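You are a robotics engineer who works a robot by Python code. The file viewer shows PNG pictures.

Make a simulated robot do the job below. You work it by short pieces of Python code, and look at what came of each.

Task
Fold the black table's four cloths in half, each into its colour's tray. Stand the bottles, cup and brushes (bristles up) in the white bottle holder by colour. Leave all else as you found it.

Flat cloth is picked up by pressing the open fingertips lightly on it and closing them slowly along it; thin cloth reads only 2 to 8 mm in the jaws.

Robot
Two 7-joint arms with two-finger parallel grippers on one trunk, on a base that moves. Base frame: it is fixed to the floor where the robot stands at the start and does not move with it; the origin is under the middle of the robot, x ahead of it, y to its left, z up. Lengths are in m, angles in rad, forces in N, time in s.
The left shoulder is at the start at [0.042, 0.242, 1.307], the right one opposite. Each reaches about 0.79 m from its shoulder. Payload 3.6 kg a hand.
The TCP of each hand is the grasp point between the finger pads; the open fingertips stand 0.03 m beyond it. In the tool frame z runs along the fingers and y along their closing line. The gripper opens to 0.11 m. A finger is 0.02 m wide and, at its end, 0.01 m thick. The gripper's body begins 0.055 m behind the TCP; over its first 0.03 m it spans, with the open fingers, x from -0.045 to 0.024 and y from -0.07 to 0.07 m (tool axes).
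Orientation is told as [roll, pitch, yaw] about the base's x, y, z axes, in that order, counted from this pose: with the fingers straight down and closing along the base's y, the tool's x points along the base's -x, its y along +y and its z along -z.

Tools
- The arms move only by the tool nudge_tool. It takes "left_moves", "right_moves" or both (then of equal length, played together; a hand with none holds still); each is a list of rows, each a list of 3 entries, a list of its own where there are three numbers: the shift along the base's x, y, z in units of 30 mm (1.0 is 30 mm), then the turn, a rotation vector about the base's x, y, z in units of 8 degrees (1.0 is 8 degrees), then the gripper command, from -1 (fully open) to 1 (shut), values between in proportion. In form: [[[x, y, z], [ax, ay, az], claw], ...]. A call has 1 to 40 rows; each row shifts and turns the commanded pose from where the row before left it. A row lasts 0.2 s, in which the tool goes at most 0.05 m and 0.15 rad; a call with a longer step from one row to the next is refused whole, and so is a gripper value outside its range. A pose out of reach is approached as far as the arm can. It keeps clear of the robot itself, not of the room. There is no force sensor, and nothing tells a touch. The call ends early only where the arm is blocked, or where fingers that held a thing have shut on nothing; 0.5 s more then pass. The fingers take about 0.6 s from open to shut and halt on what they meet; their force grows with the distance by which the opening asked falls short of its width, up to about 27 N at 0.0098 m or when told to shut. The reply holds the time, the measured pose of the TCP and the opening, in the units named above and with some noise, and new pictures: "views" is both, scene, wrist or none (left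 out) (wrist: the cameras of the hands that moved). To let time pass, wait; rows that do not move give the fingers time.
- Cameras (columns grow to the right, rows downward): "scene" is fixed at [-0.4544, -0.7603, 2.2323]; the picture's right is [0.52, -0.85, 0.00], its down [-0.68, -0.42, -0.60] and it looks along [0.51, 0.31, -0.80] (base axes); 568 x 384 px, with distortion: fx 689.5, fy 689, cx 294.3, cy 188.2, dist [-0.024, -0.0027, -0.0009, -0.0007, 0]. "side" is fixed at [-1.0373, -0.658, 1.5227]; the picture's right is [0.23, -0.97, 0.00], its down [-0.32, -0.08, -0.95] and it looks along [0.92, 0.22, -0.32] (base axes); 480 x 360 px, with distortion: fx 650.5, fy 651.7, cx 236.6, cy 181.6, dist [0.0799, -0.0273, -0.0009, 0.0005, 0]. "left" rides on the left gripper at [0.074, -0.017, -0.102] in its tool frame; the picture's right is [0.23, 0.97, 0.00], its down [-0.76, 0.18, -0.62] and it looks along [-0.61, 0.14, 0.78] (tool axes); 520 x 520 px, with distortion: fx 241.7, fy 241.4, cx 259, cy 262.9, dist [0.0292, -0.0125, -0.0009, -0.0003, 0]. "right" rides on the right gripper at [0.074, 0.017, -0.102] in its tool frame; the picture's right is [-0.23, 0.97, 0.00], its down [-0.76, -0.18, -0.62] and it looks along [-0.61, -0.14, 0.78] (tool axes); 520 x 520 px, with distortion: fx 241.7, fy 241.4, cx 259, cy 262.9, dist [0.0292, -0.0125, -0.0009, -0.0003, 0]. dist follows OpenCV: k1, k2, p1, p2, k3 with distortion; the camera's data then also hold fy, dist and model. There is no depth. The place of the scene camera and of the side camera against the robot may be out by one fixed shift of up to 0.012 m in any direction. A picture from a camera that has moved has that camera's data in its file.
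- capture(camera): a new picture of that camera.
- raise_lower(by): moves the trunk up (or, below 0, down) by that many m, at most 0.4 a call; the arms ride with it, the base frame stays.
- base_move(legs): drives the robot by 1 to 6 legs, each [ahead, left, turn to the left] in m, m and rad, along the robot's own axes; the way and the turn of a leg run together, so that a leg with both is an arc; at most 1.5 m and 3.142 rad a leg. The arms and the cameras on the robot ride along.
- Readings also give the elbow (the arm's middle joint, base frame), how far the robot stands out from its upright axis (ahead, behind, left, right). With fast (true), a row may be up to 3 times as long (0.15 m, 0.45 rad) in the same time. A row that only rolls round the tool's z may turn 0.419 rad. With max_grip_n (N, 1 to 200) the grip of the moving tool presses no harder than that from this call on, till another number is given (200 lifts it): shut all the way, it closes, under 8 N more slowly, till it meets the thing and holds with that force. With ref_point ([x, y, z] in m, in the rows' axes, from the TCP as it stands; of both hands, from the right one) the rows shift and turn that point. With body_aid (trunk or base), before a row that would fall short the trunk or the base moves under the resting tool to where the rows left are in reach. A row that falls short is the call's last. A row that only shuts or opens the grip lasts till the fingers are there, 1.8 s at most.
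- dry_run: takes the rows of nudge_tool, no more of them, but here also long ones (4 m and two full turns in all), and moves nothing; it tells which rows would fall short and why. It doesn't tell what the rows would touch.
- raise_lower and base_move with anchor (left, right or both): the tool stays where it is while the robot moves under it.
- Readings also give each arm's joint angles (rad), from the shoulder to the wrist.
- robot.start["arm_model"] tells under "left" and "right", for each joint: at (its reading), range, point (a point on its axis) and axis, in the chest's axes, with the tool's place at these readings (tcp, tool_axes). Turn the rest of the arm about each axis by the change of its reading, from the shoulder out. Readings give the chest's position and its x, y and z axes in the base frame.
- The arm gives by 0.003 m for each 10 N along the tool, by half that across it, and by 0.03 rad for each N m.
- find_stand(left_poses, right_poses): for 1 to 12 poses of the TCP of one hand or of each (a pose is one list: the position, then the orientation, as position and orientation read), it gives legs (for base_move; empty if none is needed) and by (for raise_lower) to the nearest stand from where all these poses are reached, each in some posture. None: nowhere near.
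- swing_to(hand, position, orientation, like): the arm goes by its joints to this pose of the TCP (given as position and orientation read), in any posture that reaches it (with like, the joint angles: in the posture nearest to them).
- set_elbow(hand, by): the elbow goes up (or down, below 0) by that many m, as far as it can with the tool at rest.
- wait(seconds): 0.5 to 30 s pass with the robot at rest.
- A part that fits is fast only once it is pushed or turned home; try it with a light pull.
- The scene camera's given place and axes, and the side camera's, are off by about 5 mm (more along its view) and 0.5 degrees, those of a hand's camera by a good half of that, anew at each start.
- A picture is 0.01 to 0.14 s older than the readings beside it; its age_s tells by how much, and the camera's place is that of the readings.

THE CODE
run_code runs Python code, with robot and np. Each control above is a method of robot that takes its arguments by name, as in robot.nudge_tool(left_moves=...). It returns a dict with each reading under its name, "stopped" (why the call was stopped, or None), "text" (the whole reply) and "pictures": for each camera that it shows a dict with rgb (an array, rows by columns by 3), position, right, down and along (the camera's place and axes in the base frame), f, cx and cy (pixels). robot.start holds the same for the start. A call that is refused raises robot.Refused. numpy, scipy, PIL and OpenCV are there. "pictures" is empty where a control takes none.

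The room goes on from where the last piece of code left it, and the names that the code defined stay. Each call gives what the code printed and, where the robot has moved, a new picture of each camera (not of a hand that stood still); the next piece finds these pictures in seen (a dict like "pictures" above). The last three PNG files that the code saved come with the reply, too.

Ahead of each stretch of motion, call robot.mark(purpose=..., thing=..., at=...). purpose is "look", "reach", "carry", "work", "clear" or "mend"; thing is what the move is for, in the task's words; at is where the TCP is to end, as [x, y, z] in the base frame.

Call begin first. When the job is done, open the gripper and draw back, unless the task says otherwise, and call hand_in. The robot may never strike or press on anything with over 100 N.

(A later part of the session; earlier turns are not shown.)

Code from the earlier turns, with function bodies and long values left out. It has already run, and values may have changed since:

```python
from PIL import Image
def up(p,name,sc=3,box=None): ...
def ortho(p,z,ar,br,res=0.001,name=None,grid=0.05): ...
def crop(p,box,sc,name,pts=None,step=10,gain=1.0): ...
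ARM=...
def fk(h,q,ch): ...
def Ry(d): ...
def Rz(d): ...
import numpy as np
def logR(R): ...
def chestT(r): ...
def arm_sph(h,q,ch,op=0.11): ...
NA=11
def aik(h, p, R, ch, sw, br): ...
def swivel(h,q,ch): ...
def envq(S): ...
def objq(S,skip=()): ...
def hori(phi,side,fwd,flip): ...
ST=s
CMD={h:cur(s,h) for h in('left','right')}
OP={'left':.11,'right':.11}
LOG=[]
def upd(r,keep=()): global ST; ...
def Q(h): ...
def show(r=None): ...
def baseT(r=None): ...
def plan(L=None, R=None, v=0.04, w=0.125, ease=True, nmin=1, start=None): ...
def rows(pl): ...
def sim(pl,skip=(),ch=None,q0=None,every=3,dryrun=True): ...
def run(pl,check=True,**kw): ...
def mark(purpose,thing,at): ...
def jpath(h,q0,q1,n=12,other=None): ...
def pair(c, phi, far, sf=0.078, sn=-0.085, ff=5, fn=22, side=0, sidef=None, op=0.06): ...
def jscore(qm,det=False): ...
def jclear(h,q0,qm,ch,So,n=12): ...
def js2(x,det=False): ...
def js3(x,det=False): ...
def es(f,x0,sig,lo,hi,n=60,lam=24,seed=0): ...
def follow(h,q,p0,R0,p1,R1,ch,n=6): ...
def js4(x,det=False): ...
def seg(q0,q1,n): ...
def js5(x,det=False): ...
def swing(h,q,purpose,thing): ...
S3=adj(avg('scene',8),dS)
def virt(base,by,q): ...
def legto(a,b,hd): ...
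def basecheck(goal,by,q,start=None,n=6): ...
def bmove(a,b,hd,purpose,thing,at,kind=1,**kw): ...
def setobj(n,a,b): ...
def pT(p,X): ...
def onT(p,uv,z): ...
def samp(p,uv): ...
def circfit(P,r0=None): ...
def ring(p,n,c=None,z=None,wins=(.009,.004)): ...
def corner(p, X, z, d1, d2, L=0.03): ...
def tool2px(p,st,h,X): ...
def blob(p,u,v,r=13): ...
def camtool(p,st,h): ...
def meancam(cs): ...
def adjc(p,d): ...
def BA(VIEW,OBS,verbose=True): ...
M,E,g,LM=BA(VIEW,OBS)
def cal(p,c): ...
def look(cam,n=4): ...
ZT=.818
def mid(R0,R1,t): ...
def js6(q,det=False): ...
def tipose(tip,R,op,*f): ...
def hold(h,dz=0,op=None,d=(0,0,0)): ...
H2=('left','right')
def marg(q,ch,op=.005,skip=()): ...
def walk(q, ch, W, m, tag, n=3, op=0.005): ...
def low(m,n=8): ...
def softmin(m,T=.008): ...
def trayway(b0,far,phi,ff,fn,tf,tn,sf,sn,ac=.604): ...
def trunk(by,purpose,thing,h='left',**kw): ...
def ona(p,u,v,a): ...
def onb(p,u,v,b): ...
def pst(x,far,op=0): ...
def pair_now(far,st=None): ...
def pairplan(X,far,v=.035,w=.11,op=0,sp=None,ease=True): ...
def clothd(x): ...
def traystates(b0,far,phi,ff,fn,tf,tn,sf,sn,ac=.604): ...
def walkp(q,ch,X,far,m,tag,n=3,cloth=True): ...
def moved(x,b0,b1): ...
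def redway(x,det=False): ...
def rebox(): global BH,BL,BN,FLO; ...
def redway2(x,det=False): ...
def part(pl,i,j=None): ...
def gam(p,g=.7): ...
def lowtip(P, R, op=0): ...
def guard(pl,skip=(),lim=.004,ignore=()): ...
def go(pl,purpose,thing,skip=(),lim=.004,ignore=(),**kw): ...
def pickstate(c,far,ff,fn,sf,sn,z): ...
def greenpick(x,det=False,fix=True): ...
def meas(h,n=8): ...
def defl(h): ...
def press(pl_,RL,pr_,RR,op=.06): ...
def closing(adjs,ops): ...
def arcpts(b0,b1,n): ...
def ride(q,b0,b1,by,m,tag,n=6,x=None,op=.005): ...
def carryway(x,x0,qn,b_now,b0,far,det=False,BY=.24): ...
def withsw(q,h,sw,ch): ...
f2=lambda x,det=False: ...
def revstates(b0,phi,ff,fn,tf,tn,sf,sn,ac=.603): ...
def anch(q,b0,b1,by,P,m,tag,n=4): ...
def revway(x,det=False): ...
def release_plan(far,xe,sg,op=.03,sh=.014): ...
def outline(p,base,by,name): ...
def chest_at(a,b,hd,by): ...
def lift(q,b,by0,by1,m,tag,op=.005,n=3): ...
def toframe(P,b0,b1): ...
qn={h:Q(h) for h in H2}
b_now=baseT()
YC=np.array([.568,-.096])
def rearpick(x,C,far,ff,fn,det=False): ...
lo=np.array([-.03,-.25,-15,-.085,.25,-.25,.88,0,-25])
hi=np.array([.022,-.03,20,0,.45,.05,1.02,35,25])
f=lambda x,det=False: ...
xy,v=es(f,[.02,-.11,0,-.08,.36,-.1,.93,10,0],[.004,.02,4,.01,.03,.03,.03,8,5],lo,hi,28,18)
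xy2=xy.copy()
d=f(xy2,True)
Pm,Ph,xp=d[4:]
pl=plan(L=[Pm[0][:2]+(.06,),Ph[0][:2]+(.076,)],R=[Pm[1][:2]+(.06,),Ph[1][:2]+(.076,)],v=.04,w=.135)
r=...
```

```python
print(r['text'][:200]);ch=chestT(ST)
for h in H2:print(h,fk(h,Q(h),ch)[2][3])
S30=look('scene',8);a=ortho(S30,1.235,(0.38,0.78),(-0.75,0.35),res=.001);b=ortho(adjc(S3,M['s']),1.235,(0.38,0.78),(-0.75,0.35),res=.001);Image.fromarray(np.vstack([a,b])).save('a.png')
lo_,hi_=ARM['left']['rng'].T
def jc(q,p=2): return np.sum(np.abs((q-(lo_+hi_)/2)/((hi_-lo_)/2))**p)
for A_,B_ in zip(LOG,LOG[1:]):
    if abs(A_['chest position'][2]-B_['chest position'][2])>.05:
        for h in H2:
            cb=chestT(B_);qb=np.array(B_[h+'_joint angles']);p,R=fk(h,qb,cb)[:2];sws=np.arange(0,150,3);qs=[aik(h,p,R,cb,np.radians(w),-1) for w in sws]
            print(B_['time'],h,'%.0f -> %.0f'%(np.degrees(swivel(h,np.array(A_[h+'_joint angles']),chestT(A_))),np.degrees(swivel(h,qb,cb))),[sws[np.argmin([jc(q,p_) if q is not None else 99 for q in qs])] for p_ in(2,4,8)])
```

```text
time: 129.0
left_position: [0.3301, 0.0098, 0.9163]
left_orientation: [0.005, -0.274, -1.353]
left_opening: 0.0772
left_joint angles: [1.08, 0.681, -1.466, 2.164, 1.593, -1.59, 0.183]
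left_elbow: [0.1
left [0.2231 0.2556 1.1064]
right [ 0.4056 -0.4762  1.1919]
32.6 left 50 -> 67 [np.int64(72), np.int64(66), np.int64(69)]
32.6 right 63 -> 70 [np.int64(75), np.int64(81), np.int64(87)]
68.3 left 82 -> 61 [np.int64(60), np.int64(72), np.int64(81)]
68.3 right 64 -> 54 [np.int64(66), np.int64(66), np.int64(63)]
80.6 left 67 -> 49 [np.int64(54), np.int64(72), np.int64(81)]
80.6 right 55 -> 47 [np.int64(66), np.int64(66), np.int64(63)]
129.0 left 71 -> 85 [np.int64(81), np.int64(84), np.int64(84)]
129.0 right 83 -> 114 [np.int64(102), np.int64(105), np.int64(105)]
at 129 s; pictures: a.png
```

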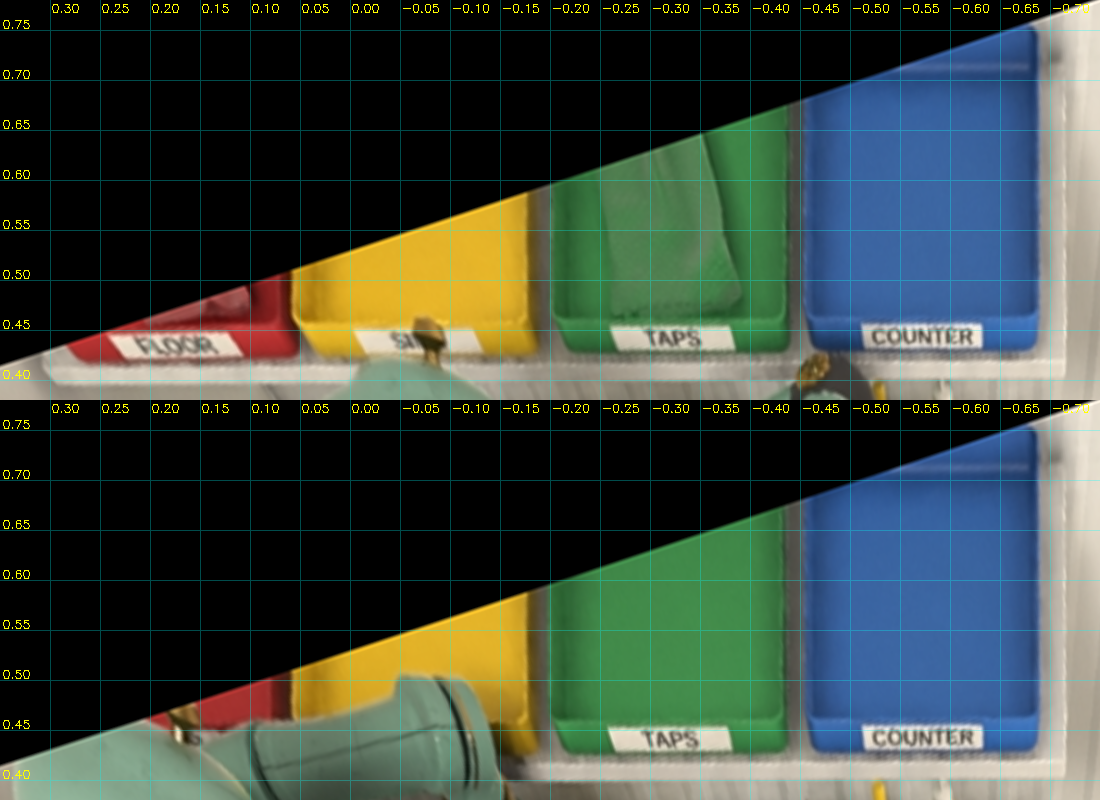

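```python
qn={h:Q(h) for h in H2};b_now=baseT();ch=chestT(ST)
xp=pickstate(YC,'right',10,16,.088,-.088,ZT+.05);xq=xp.copy();xq[2]=ZT+.003
for h in H2:
    for sw in(114,105,95,85,75,65,58,50,42):
        qq=withsw(qn,h,sw,ch)
        if qq[h] is None: continue
        m={};S=arm_sph(h,qq[h],ch,.076);q=walk(qq,ch,[pst(xp,'right'),pst(xq,'right')],m,'D',5,.076)
        print(h,sw,np.round(fk(h,qq[h],ch)[2][3],3),'now %.3f'%min(envq(S)[:NA].min(),objq(S[:NA]).min()),{k:round(float(v),3) for k,v in m.items() if k[1]==h[0]},'sw %.0f'%np.degrees(swivel(h,q[h],ch)))
```

```text
left 114 [0.277 0.244 1.219] now 0.048 {'Dle': 0.1, 'Dljm': 0.079, 'Dlstr': 0.038, 'Dlarm': 0.001, 'Dlhand': 0.092, 'Dlchest': 0.158} sw 105
left 105 [0.262 0.254 1.184] now 0.038 {'Dle': 0.1, 'Dljm': 0.079, 'Dlstr': 0.038, 'Dlarm': 0.011, 'Dlhand': 0.092, 'Dlchest': 0.156} sw 96
left 95 [0.243 0.259 1.145] now 0.033 {'Dle': 0.1, 'Dljm': 0.079, 'Dlstr': 0.038, 'Dlarm': 0.023, 'Dlhand': 0.092, 'Dlchest': 0.152} sw 85
left 85 [0.223 0.256 1.106] now 0.036 {'Dle': 0.1, 'Dljm': 0.079, 'Dlstr': 0.038, 'Dlarm': 0.03, 'Dlhand': 0.092, 'Dlchest': 0.145} sw 73
left 75 [0.202 0.245 1.07 ] now 0.047 {'Dle': 0.1, 'Dljm': 0.079, 'Dlstr': 0.038, 'Dlarm': 0.03, 'Dlhand': 0.092, 'Dlchest': 0.136} sw 61
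left 65 [0.181 0.228 1.036] now 0.064 {'Dle': 0.1, 'Dljm': 0.079, 'Dlstr': 0.038, 'Dlarm': 0.03, 'Dlhand': 0.092, 'Dlchest': 0.126} sw 49
left 58 [0.166 0.212 1.014] now 0.080 {'Dle': 0.1, 'Dljm': 0.077, 'Dlstr': 0.038, 'Dlarm': 0.03, 'Dlhand': 0.092, 'Dlchest': 0.119} sw 42
left 50 [0.15  0.19  0.992] now 0.097 {'Dle': 0.1, 'Dljm': 0.071, 'Dlstr': 0.038, 'Dlarm': 0.03, 'Dlhand': 0.092, 'Dlchest': 0.111} sw 33
left 42 [0.135 0.165 0.974] now 0.097 {'Dle': 0.1, 'Dljm': 0.064, 'Dlstr': 0.038, 'Dlarm': 0.03, 'Dlhand': 0.092, 'Dlchest': 0.103} sw 25
right 114 [ 0.406 -0.476  1.192] now -0.004 {'Dre': 0.1, 'Drjm': 0.055, 'Drstr': 0.03, 'Drarm': -0.02, 'Drhand': 0.059, 'Drchest': 0.117} sw 99
right 105 [ 0.395 -0.489  1.157] now 0.010 {'Dre': 0.1, 'Drjm': 0.055, 'Drstr': 0.03, 'Drarm': 0.001, 'Drhand': 0.059, 'Drchest': 0.113} sw 88
right 95 [ 0.378 -0.498  1.118] now 0.044 {'Dre': 0.1, 'Drjm': 0.054, 'Drstr': 0.03, 'Drarm': 0.023, 'Drhand': 0.059, 'Drchest': 0.107} sw 75
right 85 [ 0.356 -0.501  1.08 ] now 0.086 {'Dre': 0.1, 'Drjm': 0.049, 'Drstr': 0.03, 'Drarm': 0.026, 'Drhand': 0.059, 'Drchest': 0.097} sw 60
right 75 [ 0.33  -0.498  1.045] now 0.089 {'Dre': 0.1, 'Drjm': 0.01, 'Drstr': 0.03, 'Drarm': 0.026, 'Drhand': 0.059, 'Drchest': 0.078} sw 41
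at 129 s; pictures: none, as the robot has not moved
```

```python
mark('mend','yellow cloth',CMD['right'][0]);r=robot.set_elbow(hand='right',by=-.108);upd(r);show()
if not r['stopped']:
    PL,PR=pst(xp,'right',.076);r=go(plan(L=[PL],R=[PR],v=.035),'reach','yellow cloth',lim=.02)
    L31=look('left',4);R31=look('right',4)
    ortho(gam(L31),.82,(0.42,0.76),(-0.26,0.08),res=.0004,name='a.png',grid=.025);ortho(gam(R31),.818,(0.42,0.76),(-0.26,0.08),res=.0004,name='b.png',grid=.025);
```

```text
t 129.8 stopped stopped (right hand): the arm was blocked; the commanded pose is now the measured one base [ 0.019 -0.192  8.272] chest z 1.248 pitch 5.3
  left [ 0.3232 -0.0666  0.916 ] dcmd [0. 0. 0.] 0.000 op 0.0772 q [ 1.08  0.68 -1.46  2.16  1.59 -1.59  0.18] sw 85 lwall 4 0.035
  right [ 0.3207 -0.2468  0.9162] dcmd [0. 0. 0.] 0.000 op 0.0768 q [ 1.51  0.39 -1.94  2.15  1.82 -1.76  0.96] sw 113 shelf 4 -0.003
at 130 s; pictures: scene, side
```

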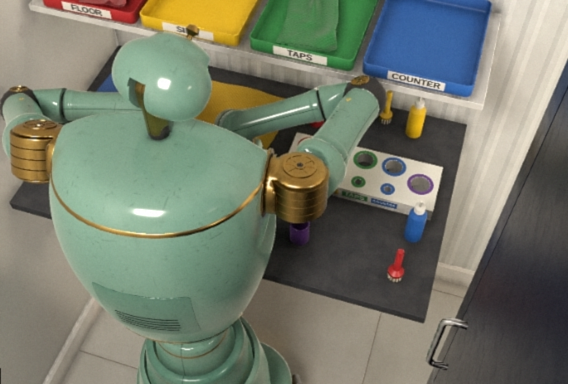

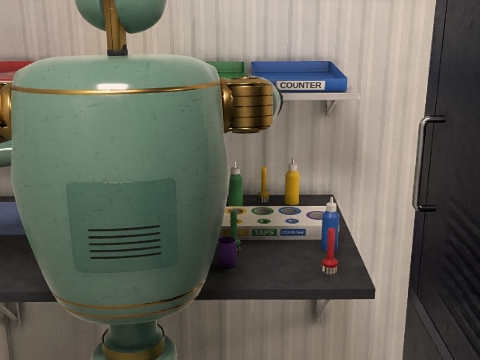

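```python
b_=baseT();r=bmove(b_[0]-.03,b_[1],b_[2],'mend','yellow cloth',CMD['right'][0]-[.03,0,0])
if not r['stopped']:
    r=robot.set_elbow(hand='right',by=-.108);upd(r);show()
```

```text
t 130.7 stopped None base [-0.007 -0.194  8.502] chest z 1.248 pitch 5.8
  left [ 0.3015 -0.0659  0.9135] dcmd [0. 0. 0.] 0.000 op 0.0772 q [ 1.08  0.68 -1.46  2.17  1.6  -1.59  0.18] sw 85 lwall 4 0.034
  right [ 0.299  -0.2457  0.9135] dcmd [0. 0. 0.] 0.000 op 0.0768 q [ 1.51  0.39 -1.94  2.15  1.82 -1.76  0.96] sw 113 shelf 4 0.015
t 131.8 stopped None base [-0.008 -0.194  8.502] chest z 1.248 pitch 5.6
  left [ 0.2985 -0.0661  0.9147] dcmd [0. 0. 0.] 0.000 op 0.0772 q [ 1.08  0.68 -1.46  2.16  1.6  -1.59  0.18] sw 85 lwall 4 0.034
  right [ 0.2962 -0.2457  0.9147] dcmd [0. 0. 0.] 0.000 op 0.0768 q [ 1.08  0.45 -1.51  2.15  1.94 -2.36  1.13] sw 86 holder 12 0.080
at 132 s; pictures: scene, right, left, side
```

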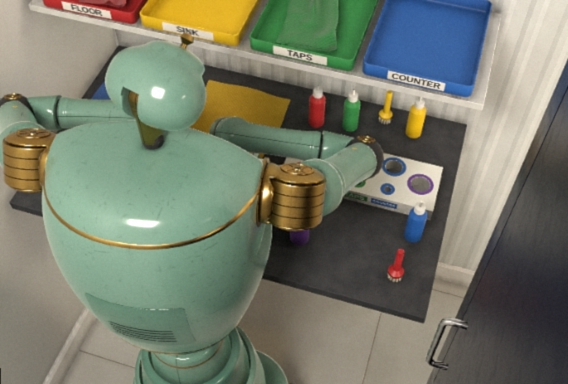

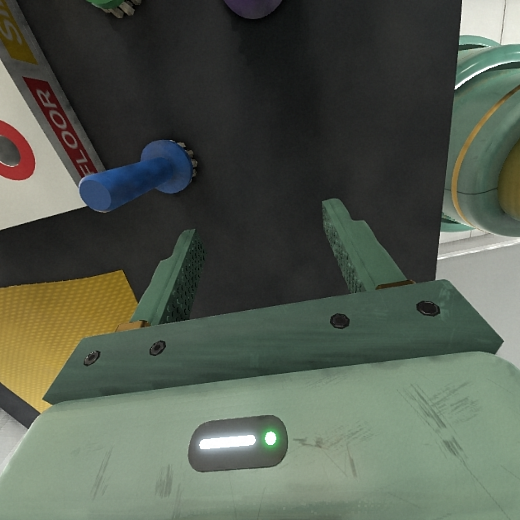

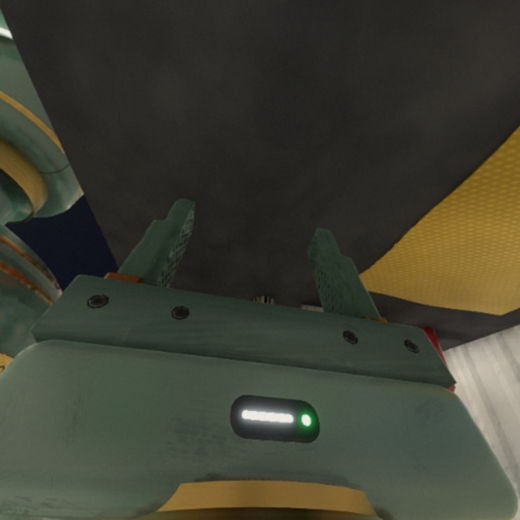

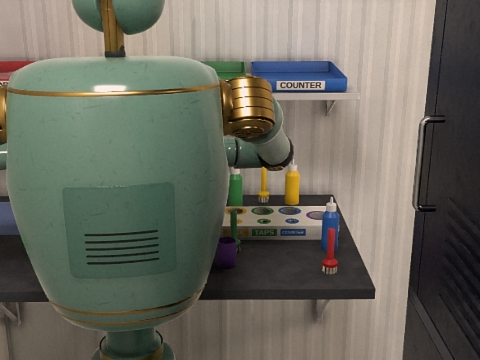

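```python
b_=baseT();b1=np.array([.021,b_[1],b_[2]]);PL,PR=toframe(pst(xp,'right',.076),b1,b_)
pl=plan(L=[PL],R=[PR],v=.035);sim(pl,dryrun=False)
r=go(pl,'reach','yellow cloth',lim=.02)
if r and not r['stopped']:
    m={};ride({h:Q(h) for h in H2},baseT(),b1,-.061,m,'B',2,op=.076);print(low(m))
    if min(m.values())>.015:r=bmove(*b1,'reach','yellow cloth',pst(xp,'right')[0][0])
    L31=look('left',4);R31=look('right',4)
    ortho(gam(L31),.82,(0.42,0.76),(-0.26,0.08),res=.0004,name='a.png',grid=.025);ortho(gam(R31),.818,(0.42,0.76),(-0.26,0.08),res=.0004,name='b.png',grid=.025);
```

```text
0 |l e0.000 jm0.40 rc0.35 sw 84 lwall/4 0.036 bb/24 0.201 ch0.14 |r e0.000 jm0.41 rc0.35 sw 85 holder/12 0.070 bb#t/12 0.030 ch0.10 pair 0.090
 3 |l e0.000 jm0.75 rc0.43 sw 81 shelf/10 0.046 bb/11 0.226 ch0.20 |r e0.000 jm0.51 rc0.43 sw 75 shelf/10 0.043 bb#t/25 0.057 ch0.16 pair 0.090
 6 |l e0.000 jm0.83 rc0.52 sw 76 shelf/10 0.041 bb/11 0.269 ch0.18 |r e0.000 jm0.54 rc0.52 sw 64 shelf/10 0.035 gb#t/4 0.111 ch0.13 pair 0.090
 8 |l e0.000 jm0.71 rc0.56 sw 74 shelf/10 0.043 Rb/49 0.279 ch0.17 |r e0.000 jm0.42 rc0.56 sw 61 shelf/10 0.038 Rb/12 0.115 ch0.12 pair 0.090
N 9 {'left': array([ 1.23,  0.31, -1.27,  0.98,  1.86, -1.59, -0.66]), 'right': array([ 1.14,  0.02, -1.11,  0.93,  1.52, -2.13,  0.09])}
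N 9 [('r:bb#t', (0.0299, 0)), ('r:shelf', (0.0326, 4)), ('l:lwall', (0.0357, 0)), ('l:shelf', (0.0372, 4)), ('l:jm', (0.0397, 0)), ('r:jm', (0.0411, 0))] {'left': [1.23, 0.31, -1.27, 0.98, 1.86, -1.59, -0.66], 'right': [1.14, 0.02, -1.11, 0.93, 1.52, -2.13, 0.09]}
t 134.7 stopped None base [-0.008 -0.194  8.502] chest z 1.248 pitch 5.7
  left [0.5392 0.0004 0.8963] dcmd [ 0.   0.2 -0.5] 0.003 op 0.0772 q [ 1.23  0.31 -1.27  0.99  1.86 -1.6  -0.65] sw 74 shelf 10 0.044
  right [ 0.5401 -0.1785  0.8976] dcmd [1.  0.3 0.1] 0.005 op 0.0768 q [ 1.15  0.02 -1.13  0.94  1.53 -2.12  0.09] sw 62 shelf 10 0.037
{'Brarm': 0.027, 'Blarm': 0.034, 'Bcol': 0.046, 'Brstr': 0.059, 'Brjm': 0.064, 'Blstr': 0.065, 'Bpair': 0.08, 'Brhand': 0.098}
t 136.1 stopped None base [ 0.019 -0.193  8.559] chest z 1.248 pitch 5.7
  left [ 0.5682 -0.0005  0.896 ] dcmd [0. 0. 0.] 0.000 op 0.0772 q [ 1.23  0.31 -1.27  0.99  1.86 -1.6  -0.65] sw 74 shelf 10 0.044
  right [ 0.5684 -0.1785  0.8971] dcmd [0. 0. 0.] 0.000 op 0.0768 q [ 1.15  0.02 -1.13  0.94  1.53 -2.12  0.09] sw 62 shelf 10 0.038
at 136 s; pictures: scene, right, left, side, a.png, b.png
```

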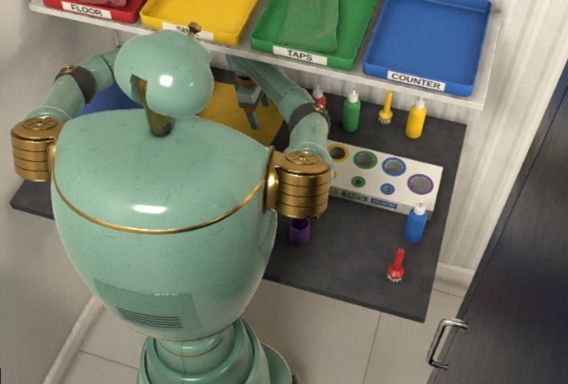

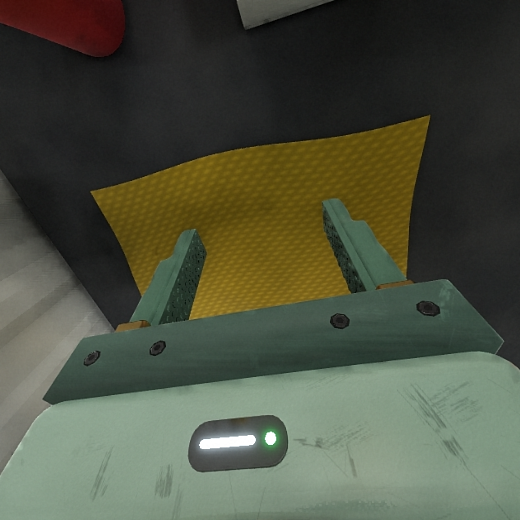

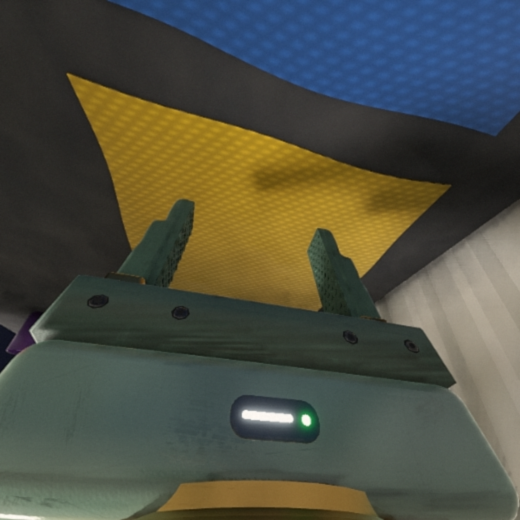

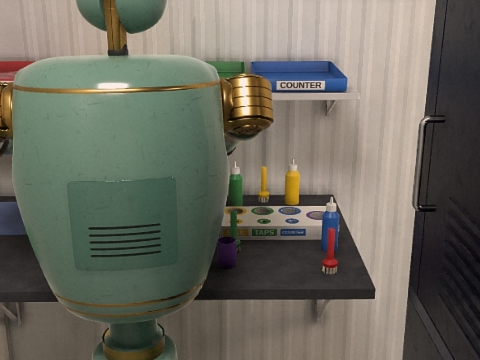

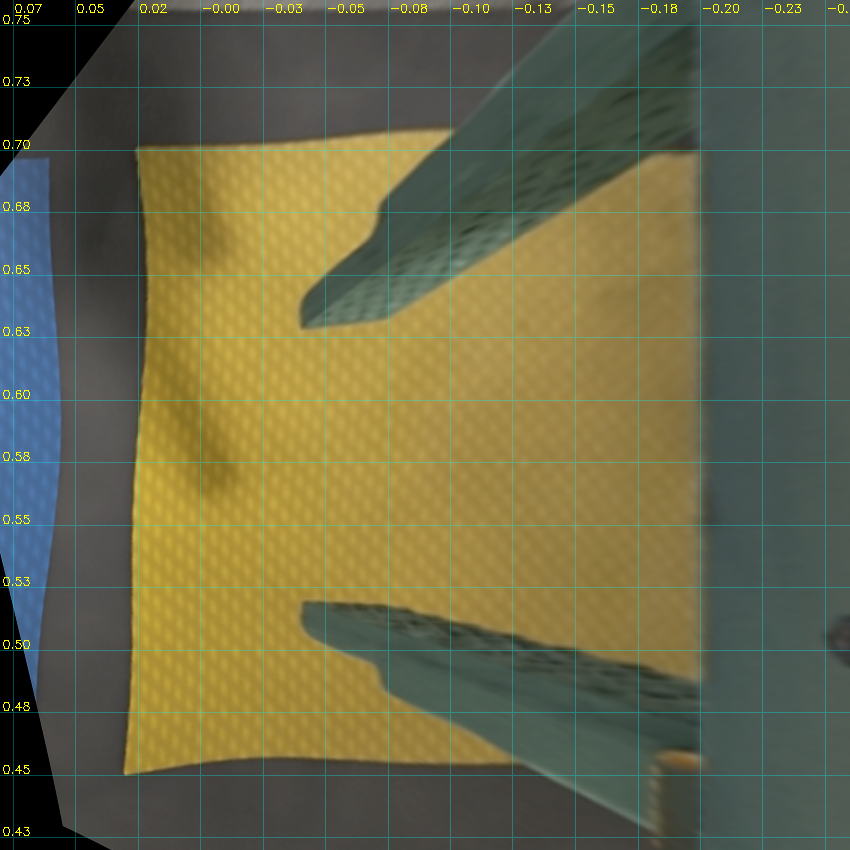

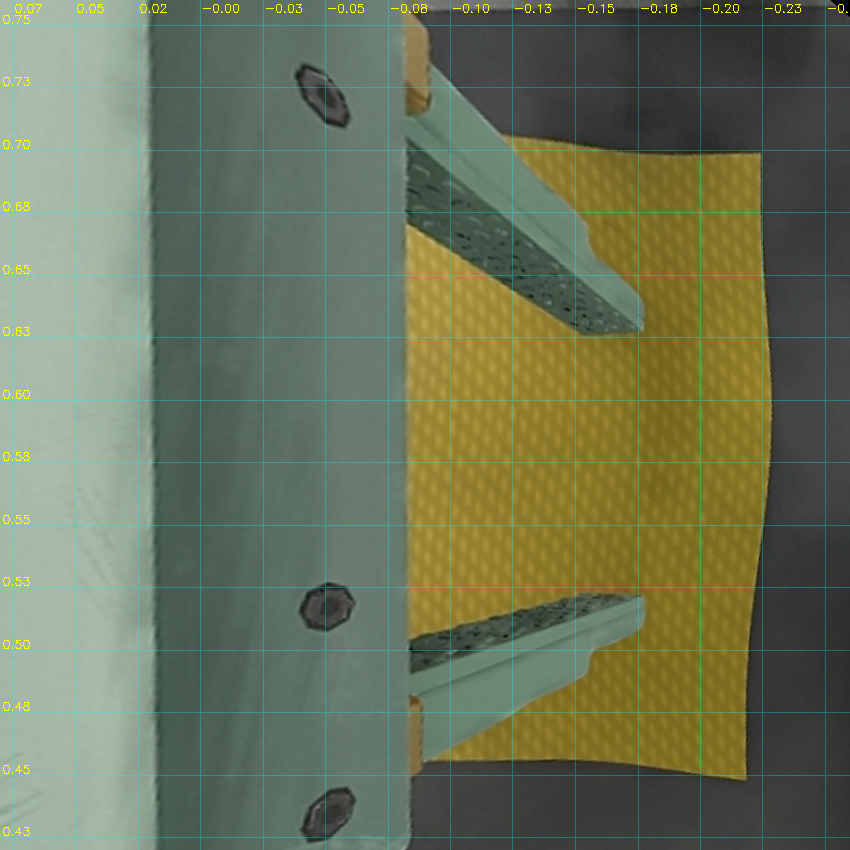

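```python
names='look avg cal ortho gam crop up onT pT ona onb tri ring corner meas defl fk ik aik swivel withsw jm jc reach chestT chest_at arm_sph envq objq chestd paird setobj rebox marg walk walkp ride lift anch toframe moved low softmin es jclear jpath basecheck hori ori tipose lowtip mid pair pst pair_now pickstate traystates revstates carryway rearpick clothd Q baseT show upd plan pairplan part cat sim guard go run mark press closing release_plan swing bmove trunk'.split()
show(ST) if False else None
print(ST['text'] if 'text' in ST else ST.keys())
```

```text
look (cam, n=4)
avg (cam, n=6)
cal (p, c)
ortho (p, z, ar, br, res=0.001, name=None, grid=0.05)
gam (p, g=0.7)
crop (p, box, sc, name, pts=None, step=10, gain=1.0)
up (p, name, sc=3, box=None)
onT (p, uv, z)
pT (p, X)
ona (p, u, v, a)
onb (p, u, v, b)
tri (*obs)
ring (p, n, c=None, z=None, wins=(0.009, 0.004))
corner (p, X, z, d1, d2, L=0.03)
meas (h, n=8)
defl (h)
fk (h, q, ch)
ik (h, p, R, ch, q0, it=40, null=None)
aik (h, p, R, ch, sw, br)
swivel (h, q, ch)
withsw (q, h, sw, ch)
jm (q)
jc (q, p=2)
reach (h, p, R, ch)
chestT (r)
chest_at (a, b, hd, by)
arm_sph (h, q, ch, op=0.11)
envq (S)
objq (S, skip=())
chestd (S, ch)
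paird (A, B)
setobj (n, a, b)
rebox ()
marg (q, ch, op=0.005, skip=())
walk (q, ch, W, m, tag, n=3, op=0.005)
walkp (q, ch, X, far, m, tag, n=3, cloth=True)
ride (q, b0, b1, by, m, tag, n=6, x=None, op=0.005)
lift (q, b, by0, by1, m, tag, op=0.005, n=3)
anch (q, b0, b1, by, P, m, tag, n=4)
toframe (P, b0, b1)
moved (x, b0, b1)
low (m, n=8)
softmin (m, T=0.008)
es (f, x0, sig, lo, hi, n=60, lam=24, seed=0)
jclear (h, q0, qm, ch, So, n=12)
jpath (h, q0, q1, n=12, other=None)
basecheck (goal, by, q, start=None, n=6)
hori (phi, side, fwd, flip)
ori (yaw=0, fwd=0, side=0)
tipose (tip, R, op, *f)
lowtip (P, R, op=0)
mid (R0, R1, t)
pair (c, phi, far, sf=0.078, sn=-0.085, ff=5, fn=22, side=0, sidef=None, op=0.06)
pst (x, far, op=0)
pair_now (far, st=None)
pickstate (c, far, ff, fn, sf, sn, z)
traystates (b0, far, phi, ff, fn, tf, tn, sf, sn, ac=0.604)
revstates (b0, phi, ff, fn, tf, tn, sf, sn, ac=0.603)
carryway (x, x0, qn, b_now, b0, far, det=False, BY=0.24)
rearpick (x, C, far, ff, fn, det=False)
clothd (x)
Q (h)
baseT (r=None)
show (r=None)
upd (r, keep=())
plan (L=None, R=None, v=0.04, w=0.125, ease=True, nmin=1, start=None)
pairplan (X, far, v=0.035, w=0.11, op=0, sp=None, ease=True)
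part (pl, i, j=None)
cat (*ps)
sim (pl, skip=(), ch=None, q0=None, every=3, dryrun=True)
guard (pl, skip=(), lim=0.004, ignore=())
go (pl, purpose, thing, skip=(), lim=0.004, ignore=(), **kw)
run (pl, check=True, **kw)
mark (purpose, thing, at)
closing (adjs, ops)
release_plan (far, xe, sg, op=0.03, sh=0.014)
swing (h, q, purpose, thing)
bmove (a, b, hd, purpose, thing, at, kind=1, **kw)
trunk (by, purpose, thing, h='left', **kw)
time: 136.1
left_position: [0.5526, 0.1322, 0.896]
left_orientation: [-0.002, -0.277, -1.334]
left_opening: 0.0772
left_joint angles: [1.225, 0.314, -1.272, 0.991, 1.862, -1.599, -0.646]
left_elbow: [0.2569, 0.2292, 1.123]
right_position: [0.5944, -0.0409, 0.8971]
right_orientation: [-0.003, 0.175, 1.81]
right_opening: 0.0768
right_joint angles: [1.152, 0.023, -1.126, 0.944, 1.532, -2.121, 0.093]
right_elbow: [0.4551, -0.2669, 1.1018]
trunk travel left (down, up): [-0.361, 0.402]
robot x, y, heading: [0.0638, -0.1835, 0.385]
stands out: [0.64, 0.32, 0.39, 0.31]
chest position: [0.0967, -0.171, 1.2475]
chest axes: [[0.9235, 0.3706, -0.0995], [-0.3724, 0.9281, 0.0], [0.0923, 0.037, 0.995]]
at 136 s; pictures: none, as the robot has not moved
```

```python
pl_=look('left',2);pr_=look('right',2);ps=look('scene',3);pd=look('side',2)
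Image.fromarray(np.hstack([gam(pl_)['rgb'],gam(pr_)['rgb']])).save('w.png')
up(gam(ps),'s.png',2);up(gam(pd),'d.png',2)
for h in H2: print(h,CMD[h][0],defl(h), logR(CMD[h][1]@hori(-90,0,16 if h=='left' else 10,0 if h=='left' else 1).T))
print(pair_now('right'),baseT(),OP)
print(hori(-90,0,16,0),hori(-90,0,10,1))
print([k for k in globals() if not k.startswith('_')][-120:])
```

```text
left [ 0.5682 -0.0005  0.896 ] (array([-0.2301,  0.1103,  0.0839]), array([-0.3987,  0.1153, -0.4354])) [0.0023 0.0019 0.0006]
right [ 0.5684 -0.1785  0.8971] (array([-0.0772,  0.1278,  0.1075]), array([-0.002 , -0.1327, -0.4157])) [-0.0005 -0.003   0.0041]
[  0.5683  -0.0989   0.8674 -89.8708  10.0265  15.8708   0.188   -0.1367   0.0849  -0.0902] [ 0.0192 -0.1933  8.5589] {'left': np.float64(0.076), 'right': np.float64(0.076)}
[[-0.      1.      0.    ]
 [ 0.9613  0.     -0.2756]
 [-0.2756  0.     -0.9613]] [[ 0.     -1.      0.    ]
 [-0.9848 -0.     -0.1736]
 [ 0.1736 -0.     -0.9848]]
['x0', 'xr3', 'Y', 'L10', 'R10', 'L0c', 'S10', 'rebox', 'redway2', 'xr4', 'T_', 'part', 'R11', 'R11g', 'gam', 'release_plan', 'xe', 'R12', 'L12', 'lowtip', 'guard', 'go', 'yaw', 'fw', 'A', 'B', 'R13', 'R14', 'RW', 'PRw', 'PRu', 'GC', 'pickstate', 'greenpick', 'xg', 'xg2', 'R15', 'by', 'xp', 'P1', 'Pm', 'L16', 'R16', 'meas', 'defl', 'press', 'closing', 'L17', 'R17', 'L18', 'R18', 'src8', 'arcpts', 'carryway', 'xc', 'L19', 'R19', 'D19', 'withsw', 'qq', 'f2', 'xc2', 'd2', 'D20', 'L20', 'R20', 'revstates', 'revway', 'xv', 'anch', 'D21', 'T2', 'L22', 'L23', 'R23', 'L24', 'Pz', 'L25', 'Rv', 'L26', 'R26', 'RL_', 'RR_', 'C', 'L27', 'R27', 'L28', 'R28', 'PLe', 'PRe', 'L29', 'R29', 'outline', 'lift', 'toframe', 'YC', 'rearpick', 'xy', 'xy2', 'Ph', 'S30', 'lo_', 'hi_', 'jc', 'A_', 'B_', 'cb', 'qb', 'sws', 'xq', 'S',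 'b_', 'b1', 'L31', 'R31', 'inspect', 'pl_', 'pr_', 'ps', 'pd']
at 136 s; pictures: w.png, s.png, d.png
```

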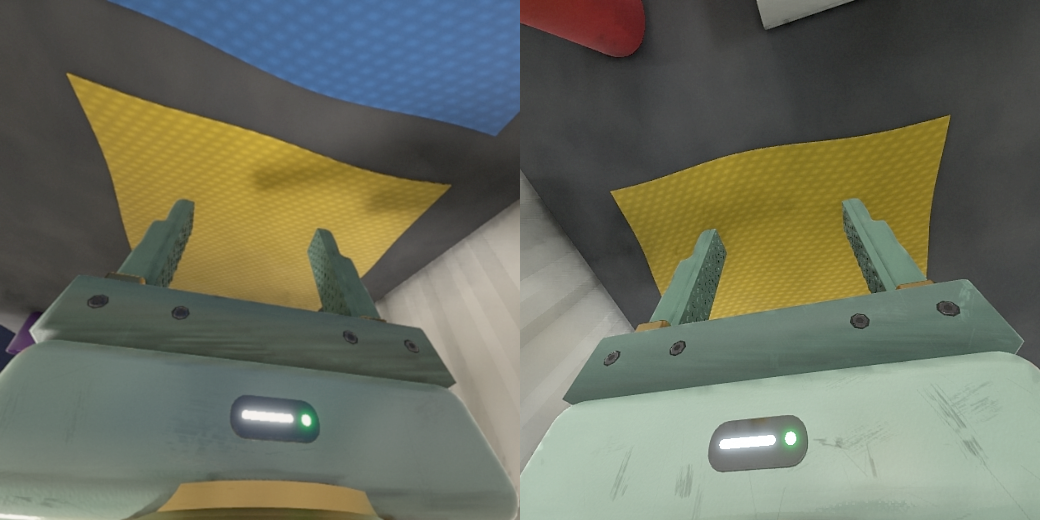

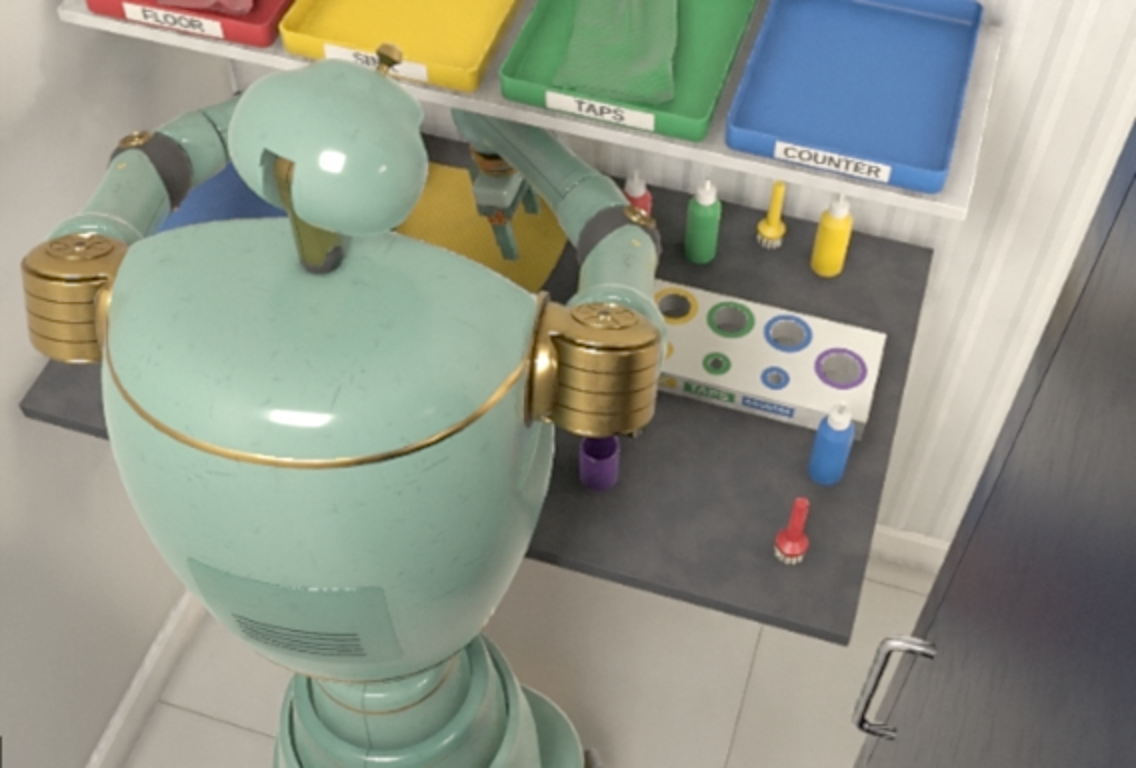

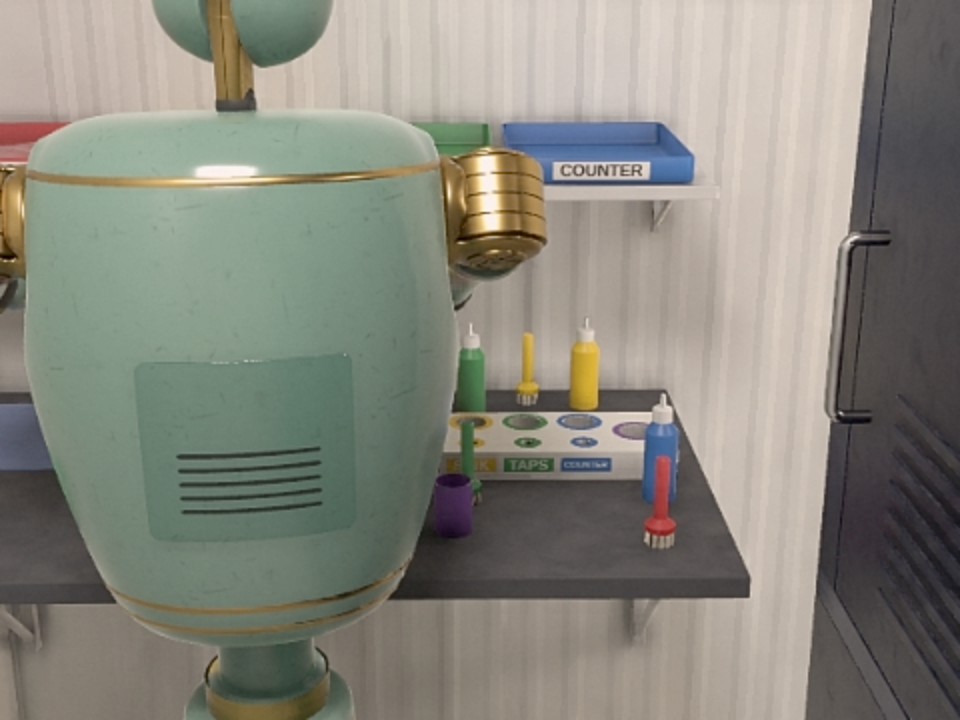

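```python
RL_=hori(-90,0,16,0);RR_=hori(-90,0,10,1)
pl=press([.5675,-.011,.8175],RL_,[.565,-.187,.8148],RR_,op=.076)
r=go(pl,'reach','yellow cloth',ignore=('table',))
for h in H2: print(h,CMD[h][0],defl(h))
```

```text
N 6 [('r:jm', (0.0422, 5)), ('l:ik', (0.0496, 1)), ('r:ik', (0.0496, 1)), ('r:shelf', (0.05, 0)), ('l:shelf', (0.0514, 0)), ('l:jm', (0.0633, 5))] {'left': [1.16, 0.23, -1.27, 0.85, 1.79, -1.49, -0.76], 'right': [1.09, 0.02, -1.15, 0.86, 1.41, -1.95, -0.04]}
t 137.8 stopped None base [ 0.019 -0.193  8.559] chest z 1.248 pitch 5.6
  left [ 0.5675 -0.012   0.8526] dcmd [-0.  -0.2  3.7] 0.001 op 0.0757 q [ 1.17  0.23 -1.26  0.85  1.79 -1.5  -0.76] sw 73 shelf 7 0.075
  right [ 0.5643 -0.1906  0.8502] dcmd [-0.7  0.4  4.2] 0.009 op 0.0749 q [ 1.09  0.01 -1.14  0.85  1.42 -1.96 -0.04] sw 64 shelf 5 0.071
left [ 0.5675 -0.0118  0.8489] (array([-0.5193, -0.1486,  3.8733]), array([ 0.2889, -1.6484, -0.5201]))
right [ 0.565 -0.191  0.846] (array([-0.9513,  0.6921,  4.335 ]), array([-0.7891,  7.5818,  2.2249]))
at 138 s; pictures: scene, right, left, side
```

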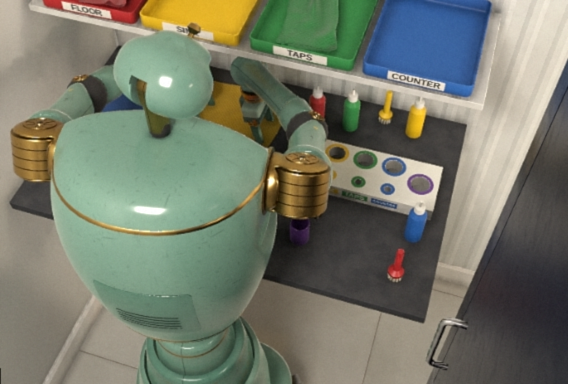

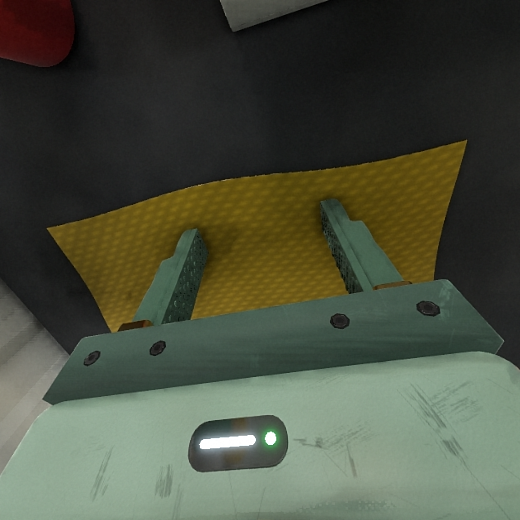

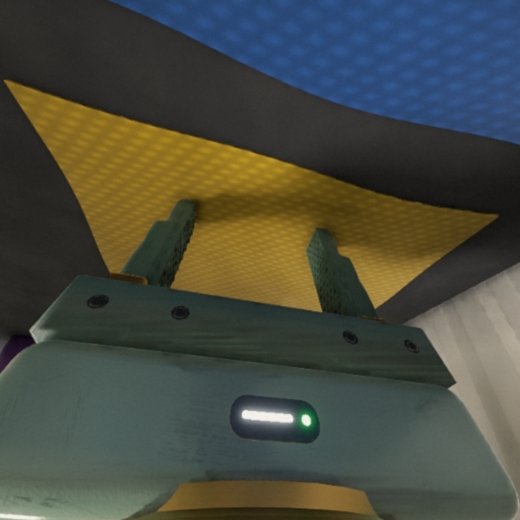

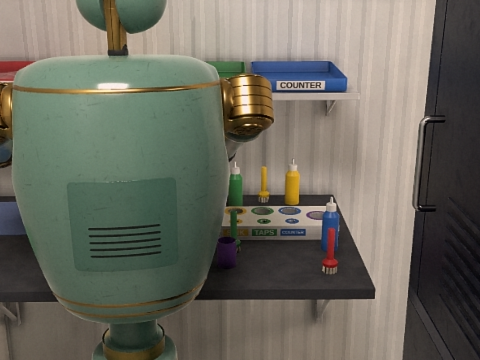

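```python
ops=list(np.linspace(.076,0,13))+[0,0]
pl=closing({'left':(-.8,[0,-1.6,0]),'right':(-.3,[0,7.5,0])},ops)
r=go(pl,'work','yellow cloth',ignore=('table',))
for h in H2: print(h,CMD[h][0],defl(h))
a_=look('left',2);b_=look('right',2)
Image.fromarray(np.hstack([gam(a_)['rgb'],gam(b_)['rgb']])).save('w.png')
```

```text
N 15 [('r:jm', (0.0407, 0)), ('r:ik', (0.0498, 0)), ('l:ik', (0.0499, 14)), ('l:jm', (0.062, 0)), ('r:shelf', (0.0726, 0)), ('l:shelf', (0.0783, 0))] {'left': [1.16, 0.22, -1.26, 0.82, 1.78, -1.49, -0.78], 'right': [1.09, 0.01, -1.15, 0.82, 1.4, -1.94, -0.06]}
t 141.6 stopped None base [ 0.019 -0.193  8.559] chest z 1.248 pitch 5.6
  left [ 0.5662 -0.0122  0.853 ] dcmd [-1.3 -0.4  4.9] 0.002 op 0.0101 q [ 1.16  0.24 -1.26  0.86  1.78 -1.5  -0.76] sw 73 shelf 7 0.076
  right [ 0.5639 -0.1902  0.8502] dcmd [-1.1  0.9  4.5] 0.004 op 0.0023 q [ 1.09  0.02 -1.14  0.85  1.42 -1.96 -0.03] sw 64 shelf 5 0.072
left [ 0.5675 -0.0118  0.8481] (array([-1.4886, -0.3995,  4.9323]), array([-1.9846, -1.9612, -1.3001]))
right [ 0.565  -0.191   0.8457] (array([-1.481 ,  1.087 ,  4.6732]), array([ 3.0246, -1.687 , -1.2287]))
at 142 s; pictures: scene, right, left, side, w.png
```

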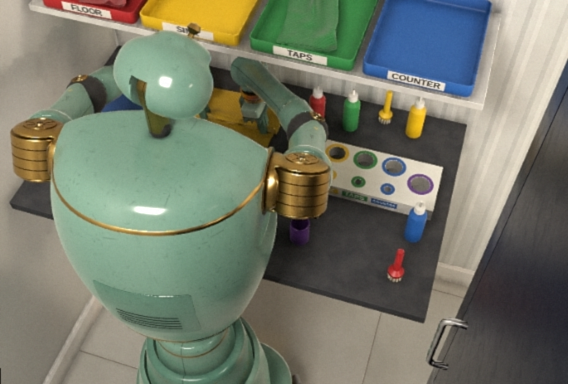

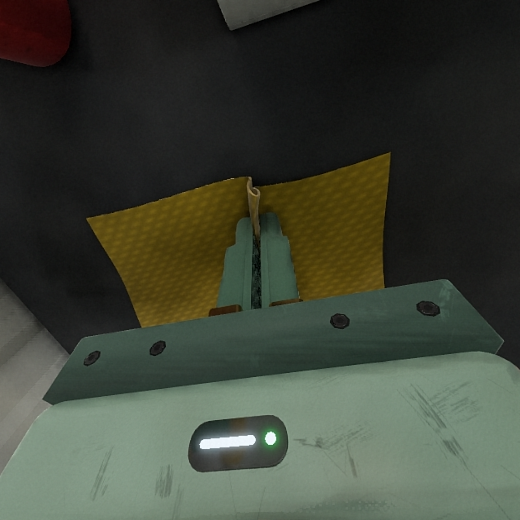

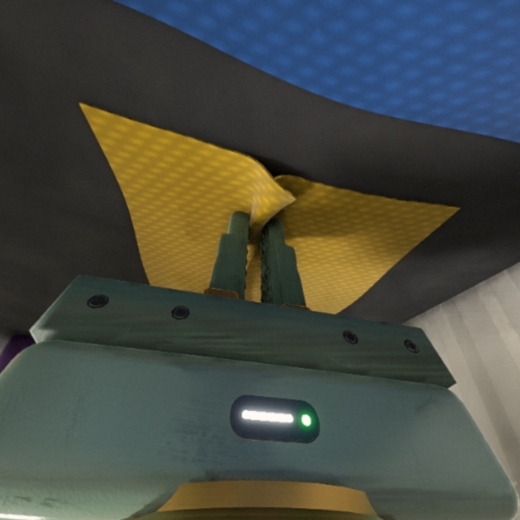

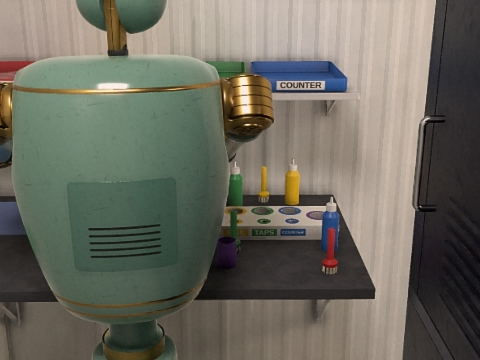

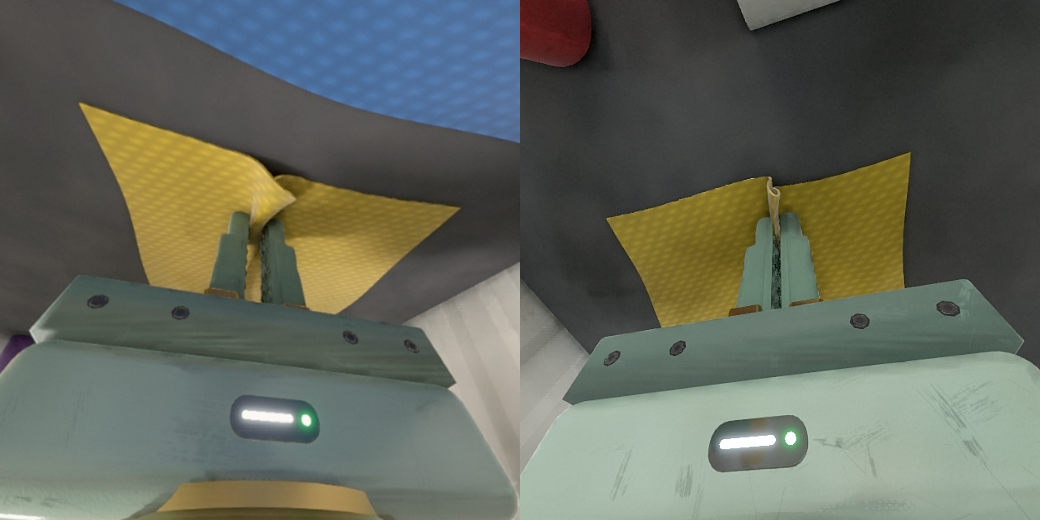

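```python
L32=look('left',6);R32=look('right',6)
crop(gam(L32),(180,130,340,310),5,'a.png',step=20)
crop(gam(R32),(180,150,340,330),5,'b.png',step=20)
im1=ortho(gam(L32),.818,(.44,.72),(-.08,.09),.0005,None,.05);im2=ortho(gam(R32),.818,(.44,.72),(-.27,-.10),.0005,None,.05)
Image.fromarray(np.hstack([im1,im2])).save('c.png')
import dis
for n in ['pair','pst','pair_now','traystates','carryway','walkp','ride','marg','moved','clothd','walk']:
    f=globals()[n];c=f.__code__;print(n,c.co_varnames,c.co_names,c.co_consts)
```

```text
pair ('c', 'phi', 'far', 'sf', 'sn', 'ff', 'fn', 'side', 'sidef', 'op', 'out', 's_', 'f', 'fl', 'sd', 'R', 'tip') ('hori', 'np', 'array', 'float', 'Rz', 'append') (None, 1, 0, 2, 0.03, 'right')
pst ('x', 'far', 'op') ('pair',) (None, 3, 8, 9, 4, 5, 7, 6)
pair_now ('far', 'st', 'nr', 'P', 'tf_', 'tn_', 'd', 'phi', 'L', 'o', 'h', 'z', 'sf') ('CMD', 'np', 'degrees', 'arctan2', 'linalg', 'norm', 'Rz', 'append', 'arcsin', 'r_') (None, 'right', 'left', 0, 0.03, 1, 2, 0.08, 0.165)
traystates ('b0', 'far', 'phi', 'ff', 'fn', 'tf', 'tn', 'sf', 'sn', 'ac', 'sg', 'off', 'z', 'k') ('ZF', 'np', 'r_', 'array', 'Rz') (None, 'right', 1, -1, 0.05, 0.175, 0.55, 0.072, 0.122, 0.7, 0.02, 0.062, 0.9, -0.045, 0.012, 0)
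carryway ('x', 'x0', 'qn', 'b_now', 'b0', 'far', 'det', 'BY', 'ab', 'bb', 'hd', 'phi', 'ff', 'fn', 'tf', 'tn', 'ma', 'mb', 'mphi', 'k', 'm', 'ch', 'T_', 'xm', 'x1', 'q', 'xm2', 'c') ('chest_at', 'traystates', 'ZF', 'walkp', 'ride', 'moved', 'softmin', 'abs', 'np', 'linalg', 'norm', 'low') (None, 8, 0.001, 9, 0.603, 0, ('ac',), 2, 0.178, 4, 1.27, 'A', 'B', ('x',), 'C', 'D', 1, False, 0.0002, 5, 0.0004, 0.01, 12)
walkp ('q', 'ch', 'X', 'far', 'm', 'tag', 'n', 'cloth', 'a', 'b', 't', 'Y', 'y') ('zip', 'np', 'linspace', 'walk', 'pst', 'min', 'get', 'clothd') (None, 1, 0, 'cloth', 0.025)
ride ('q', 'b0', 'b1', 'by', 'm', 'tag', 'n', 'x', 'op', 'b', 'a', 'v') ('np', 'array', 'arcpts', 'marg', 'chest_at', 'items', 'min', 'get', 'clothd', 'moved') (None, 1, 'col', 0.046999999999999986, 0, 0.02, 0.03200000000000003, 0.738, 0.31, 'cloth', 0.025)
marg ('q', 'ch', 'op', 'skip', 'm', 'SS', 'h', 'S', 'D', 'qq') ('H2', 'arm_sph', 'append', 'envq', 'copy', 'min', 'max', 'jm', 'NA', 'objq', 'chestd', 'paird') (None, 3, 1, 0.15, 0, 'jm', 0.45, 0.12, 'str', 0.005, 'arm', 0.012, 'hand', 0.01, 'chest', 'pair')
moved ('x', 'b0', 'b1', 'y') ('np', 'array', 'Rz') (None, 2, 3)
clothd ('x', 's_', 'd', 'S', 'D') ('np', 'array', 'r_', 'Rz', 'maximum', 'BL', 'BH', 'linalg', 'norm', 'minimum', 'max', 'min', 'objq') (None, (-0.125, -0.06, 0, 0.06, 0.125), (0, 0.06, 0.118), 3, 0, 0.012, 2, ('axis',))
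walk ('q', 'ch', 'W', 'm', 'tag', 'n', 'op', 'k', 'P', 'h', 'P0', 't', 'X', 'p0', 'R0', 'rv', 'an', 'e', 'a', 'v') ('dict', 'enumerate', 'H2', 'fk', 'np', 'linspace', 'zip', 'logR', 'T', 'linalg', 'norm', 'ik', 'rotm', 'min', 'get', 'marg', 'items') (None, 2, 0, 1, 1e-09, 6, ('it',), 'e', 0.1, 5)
at 142 s; pictures: a.png, b.png, c.png
```

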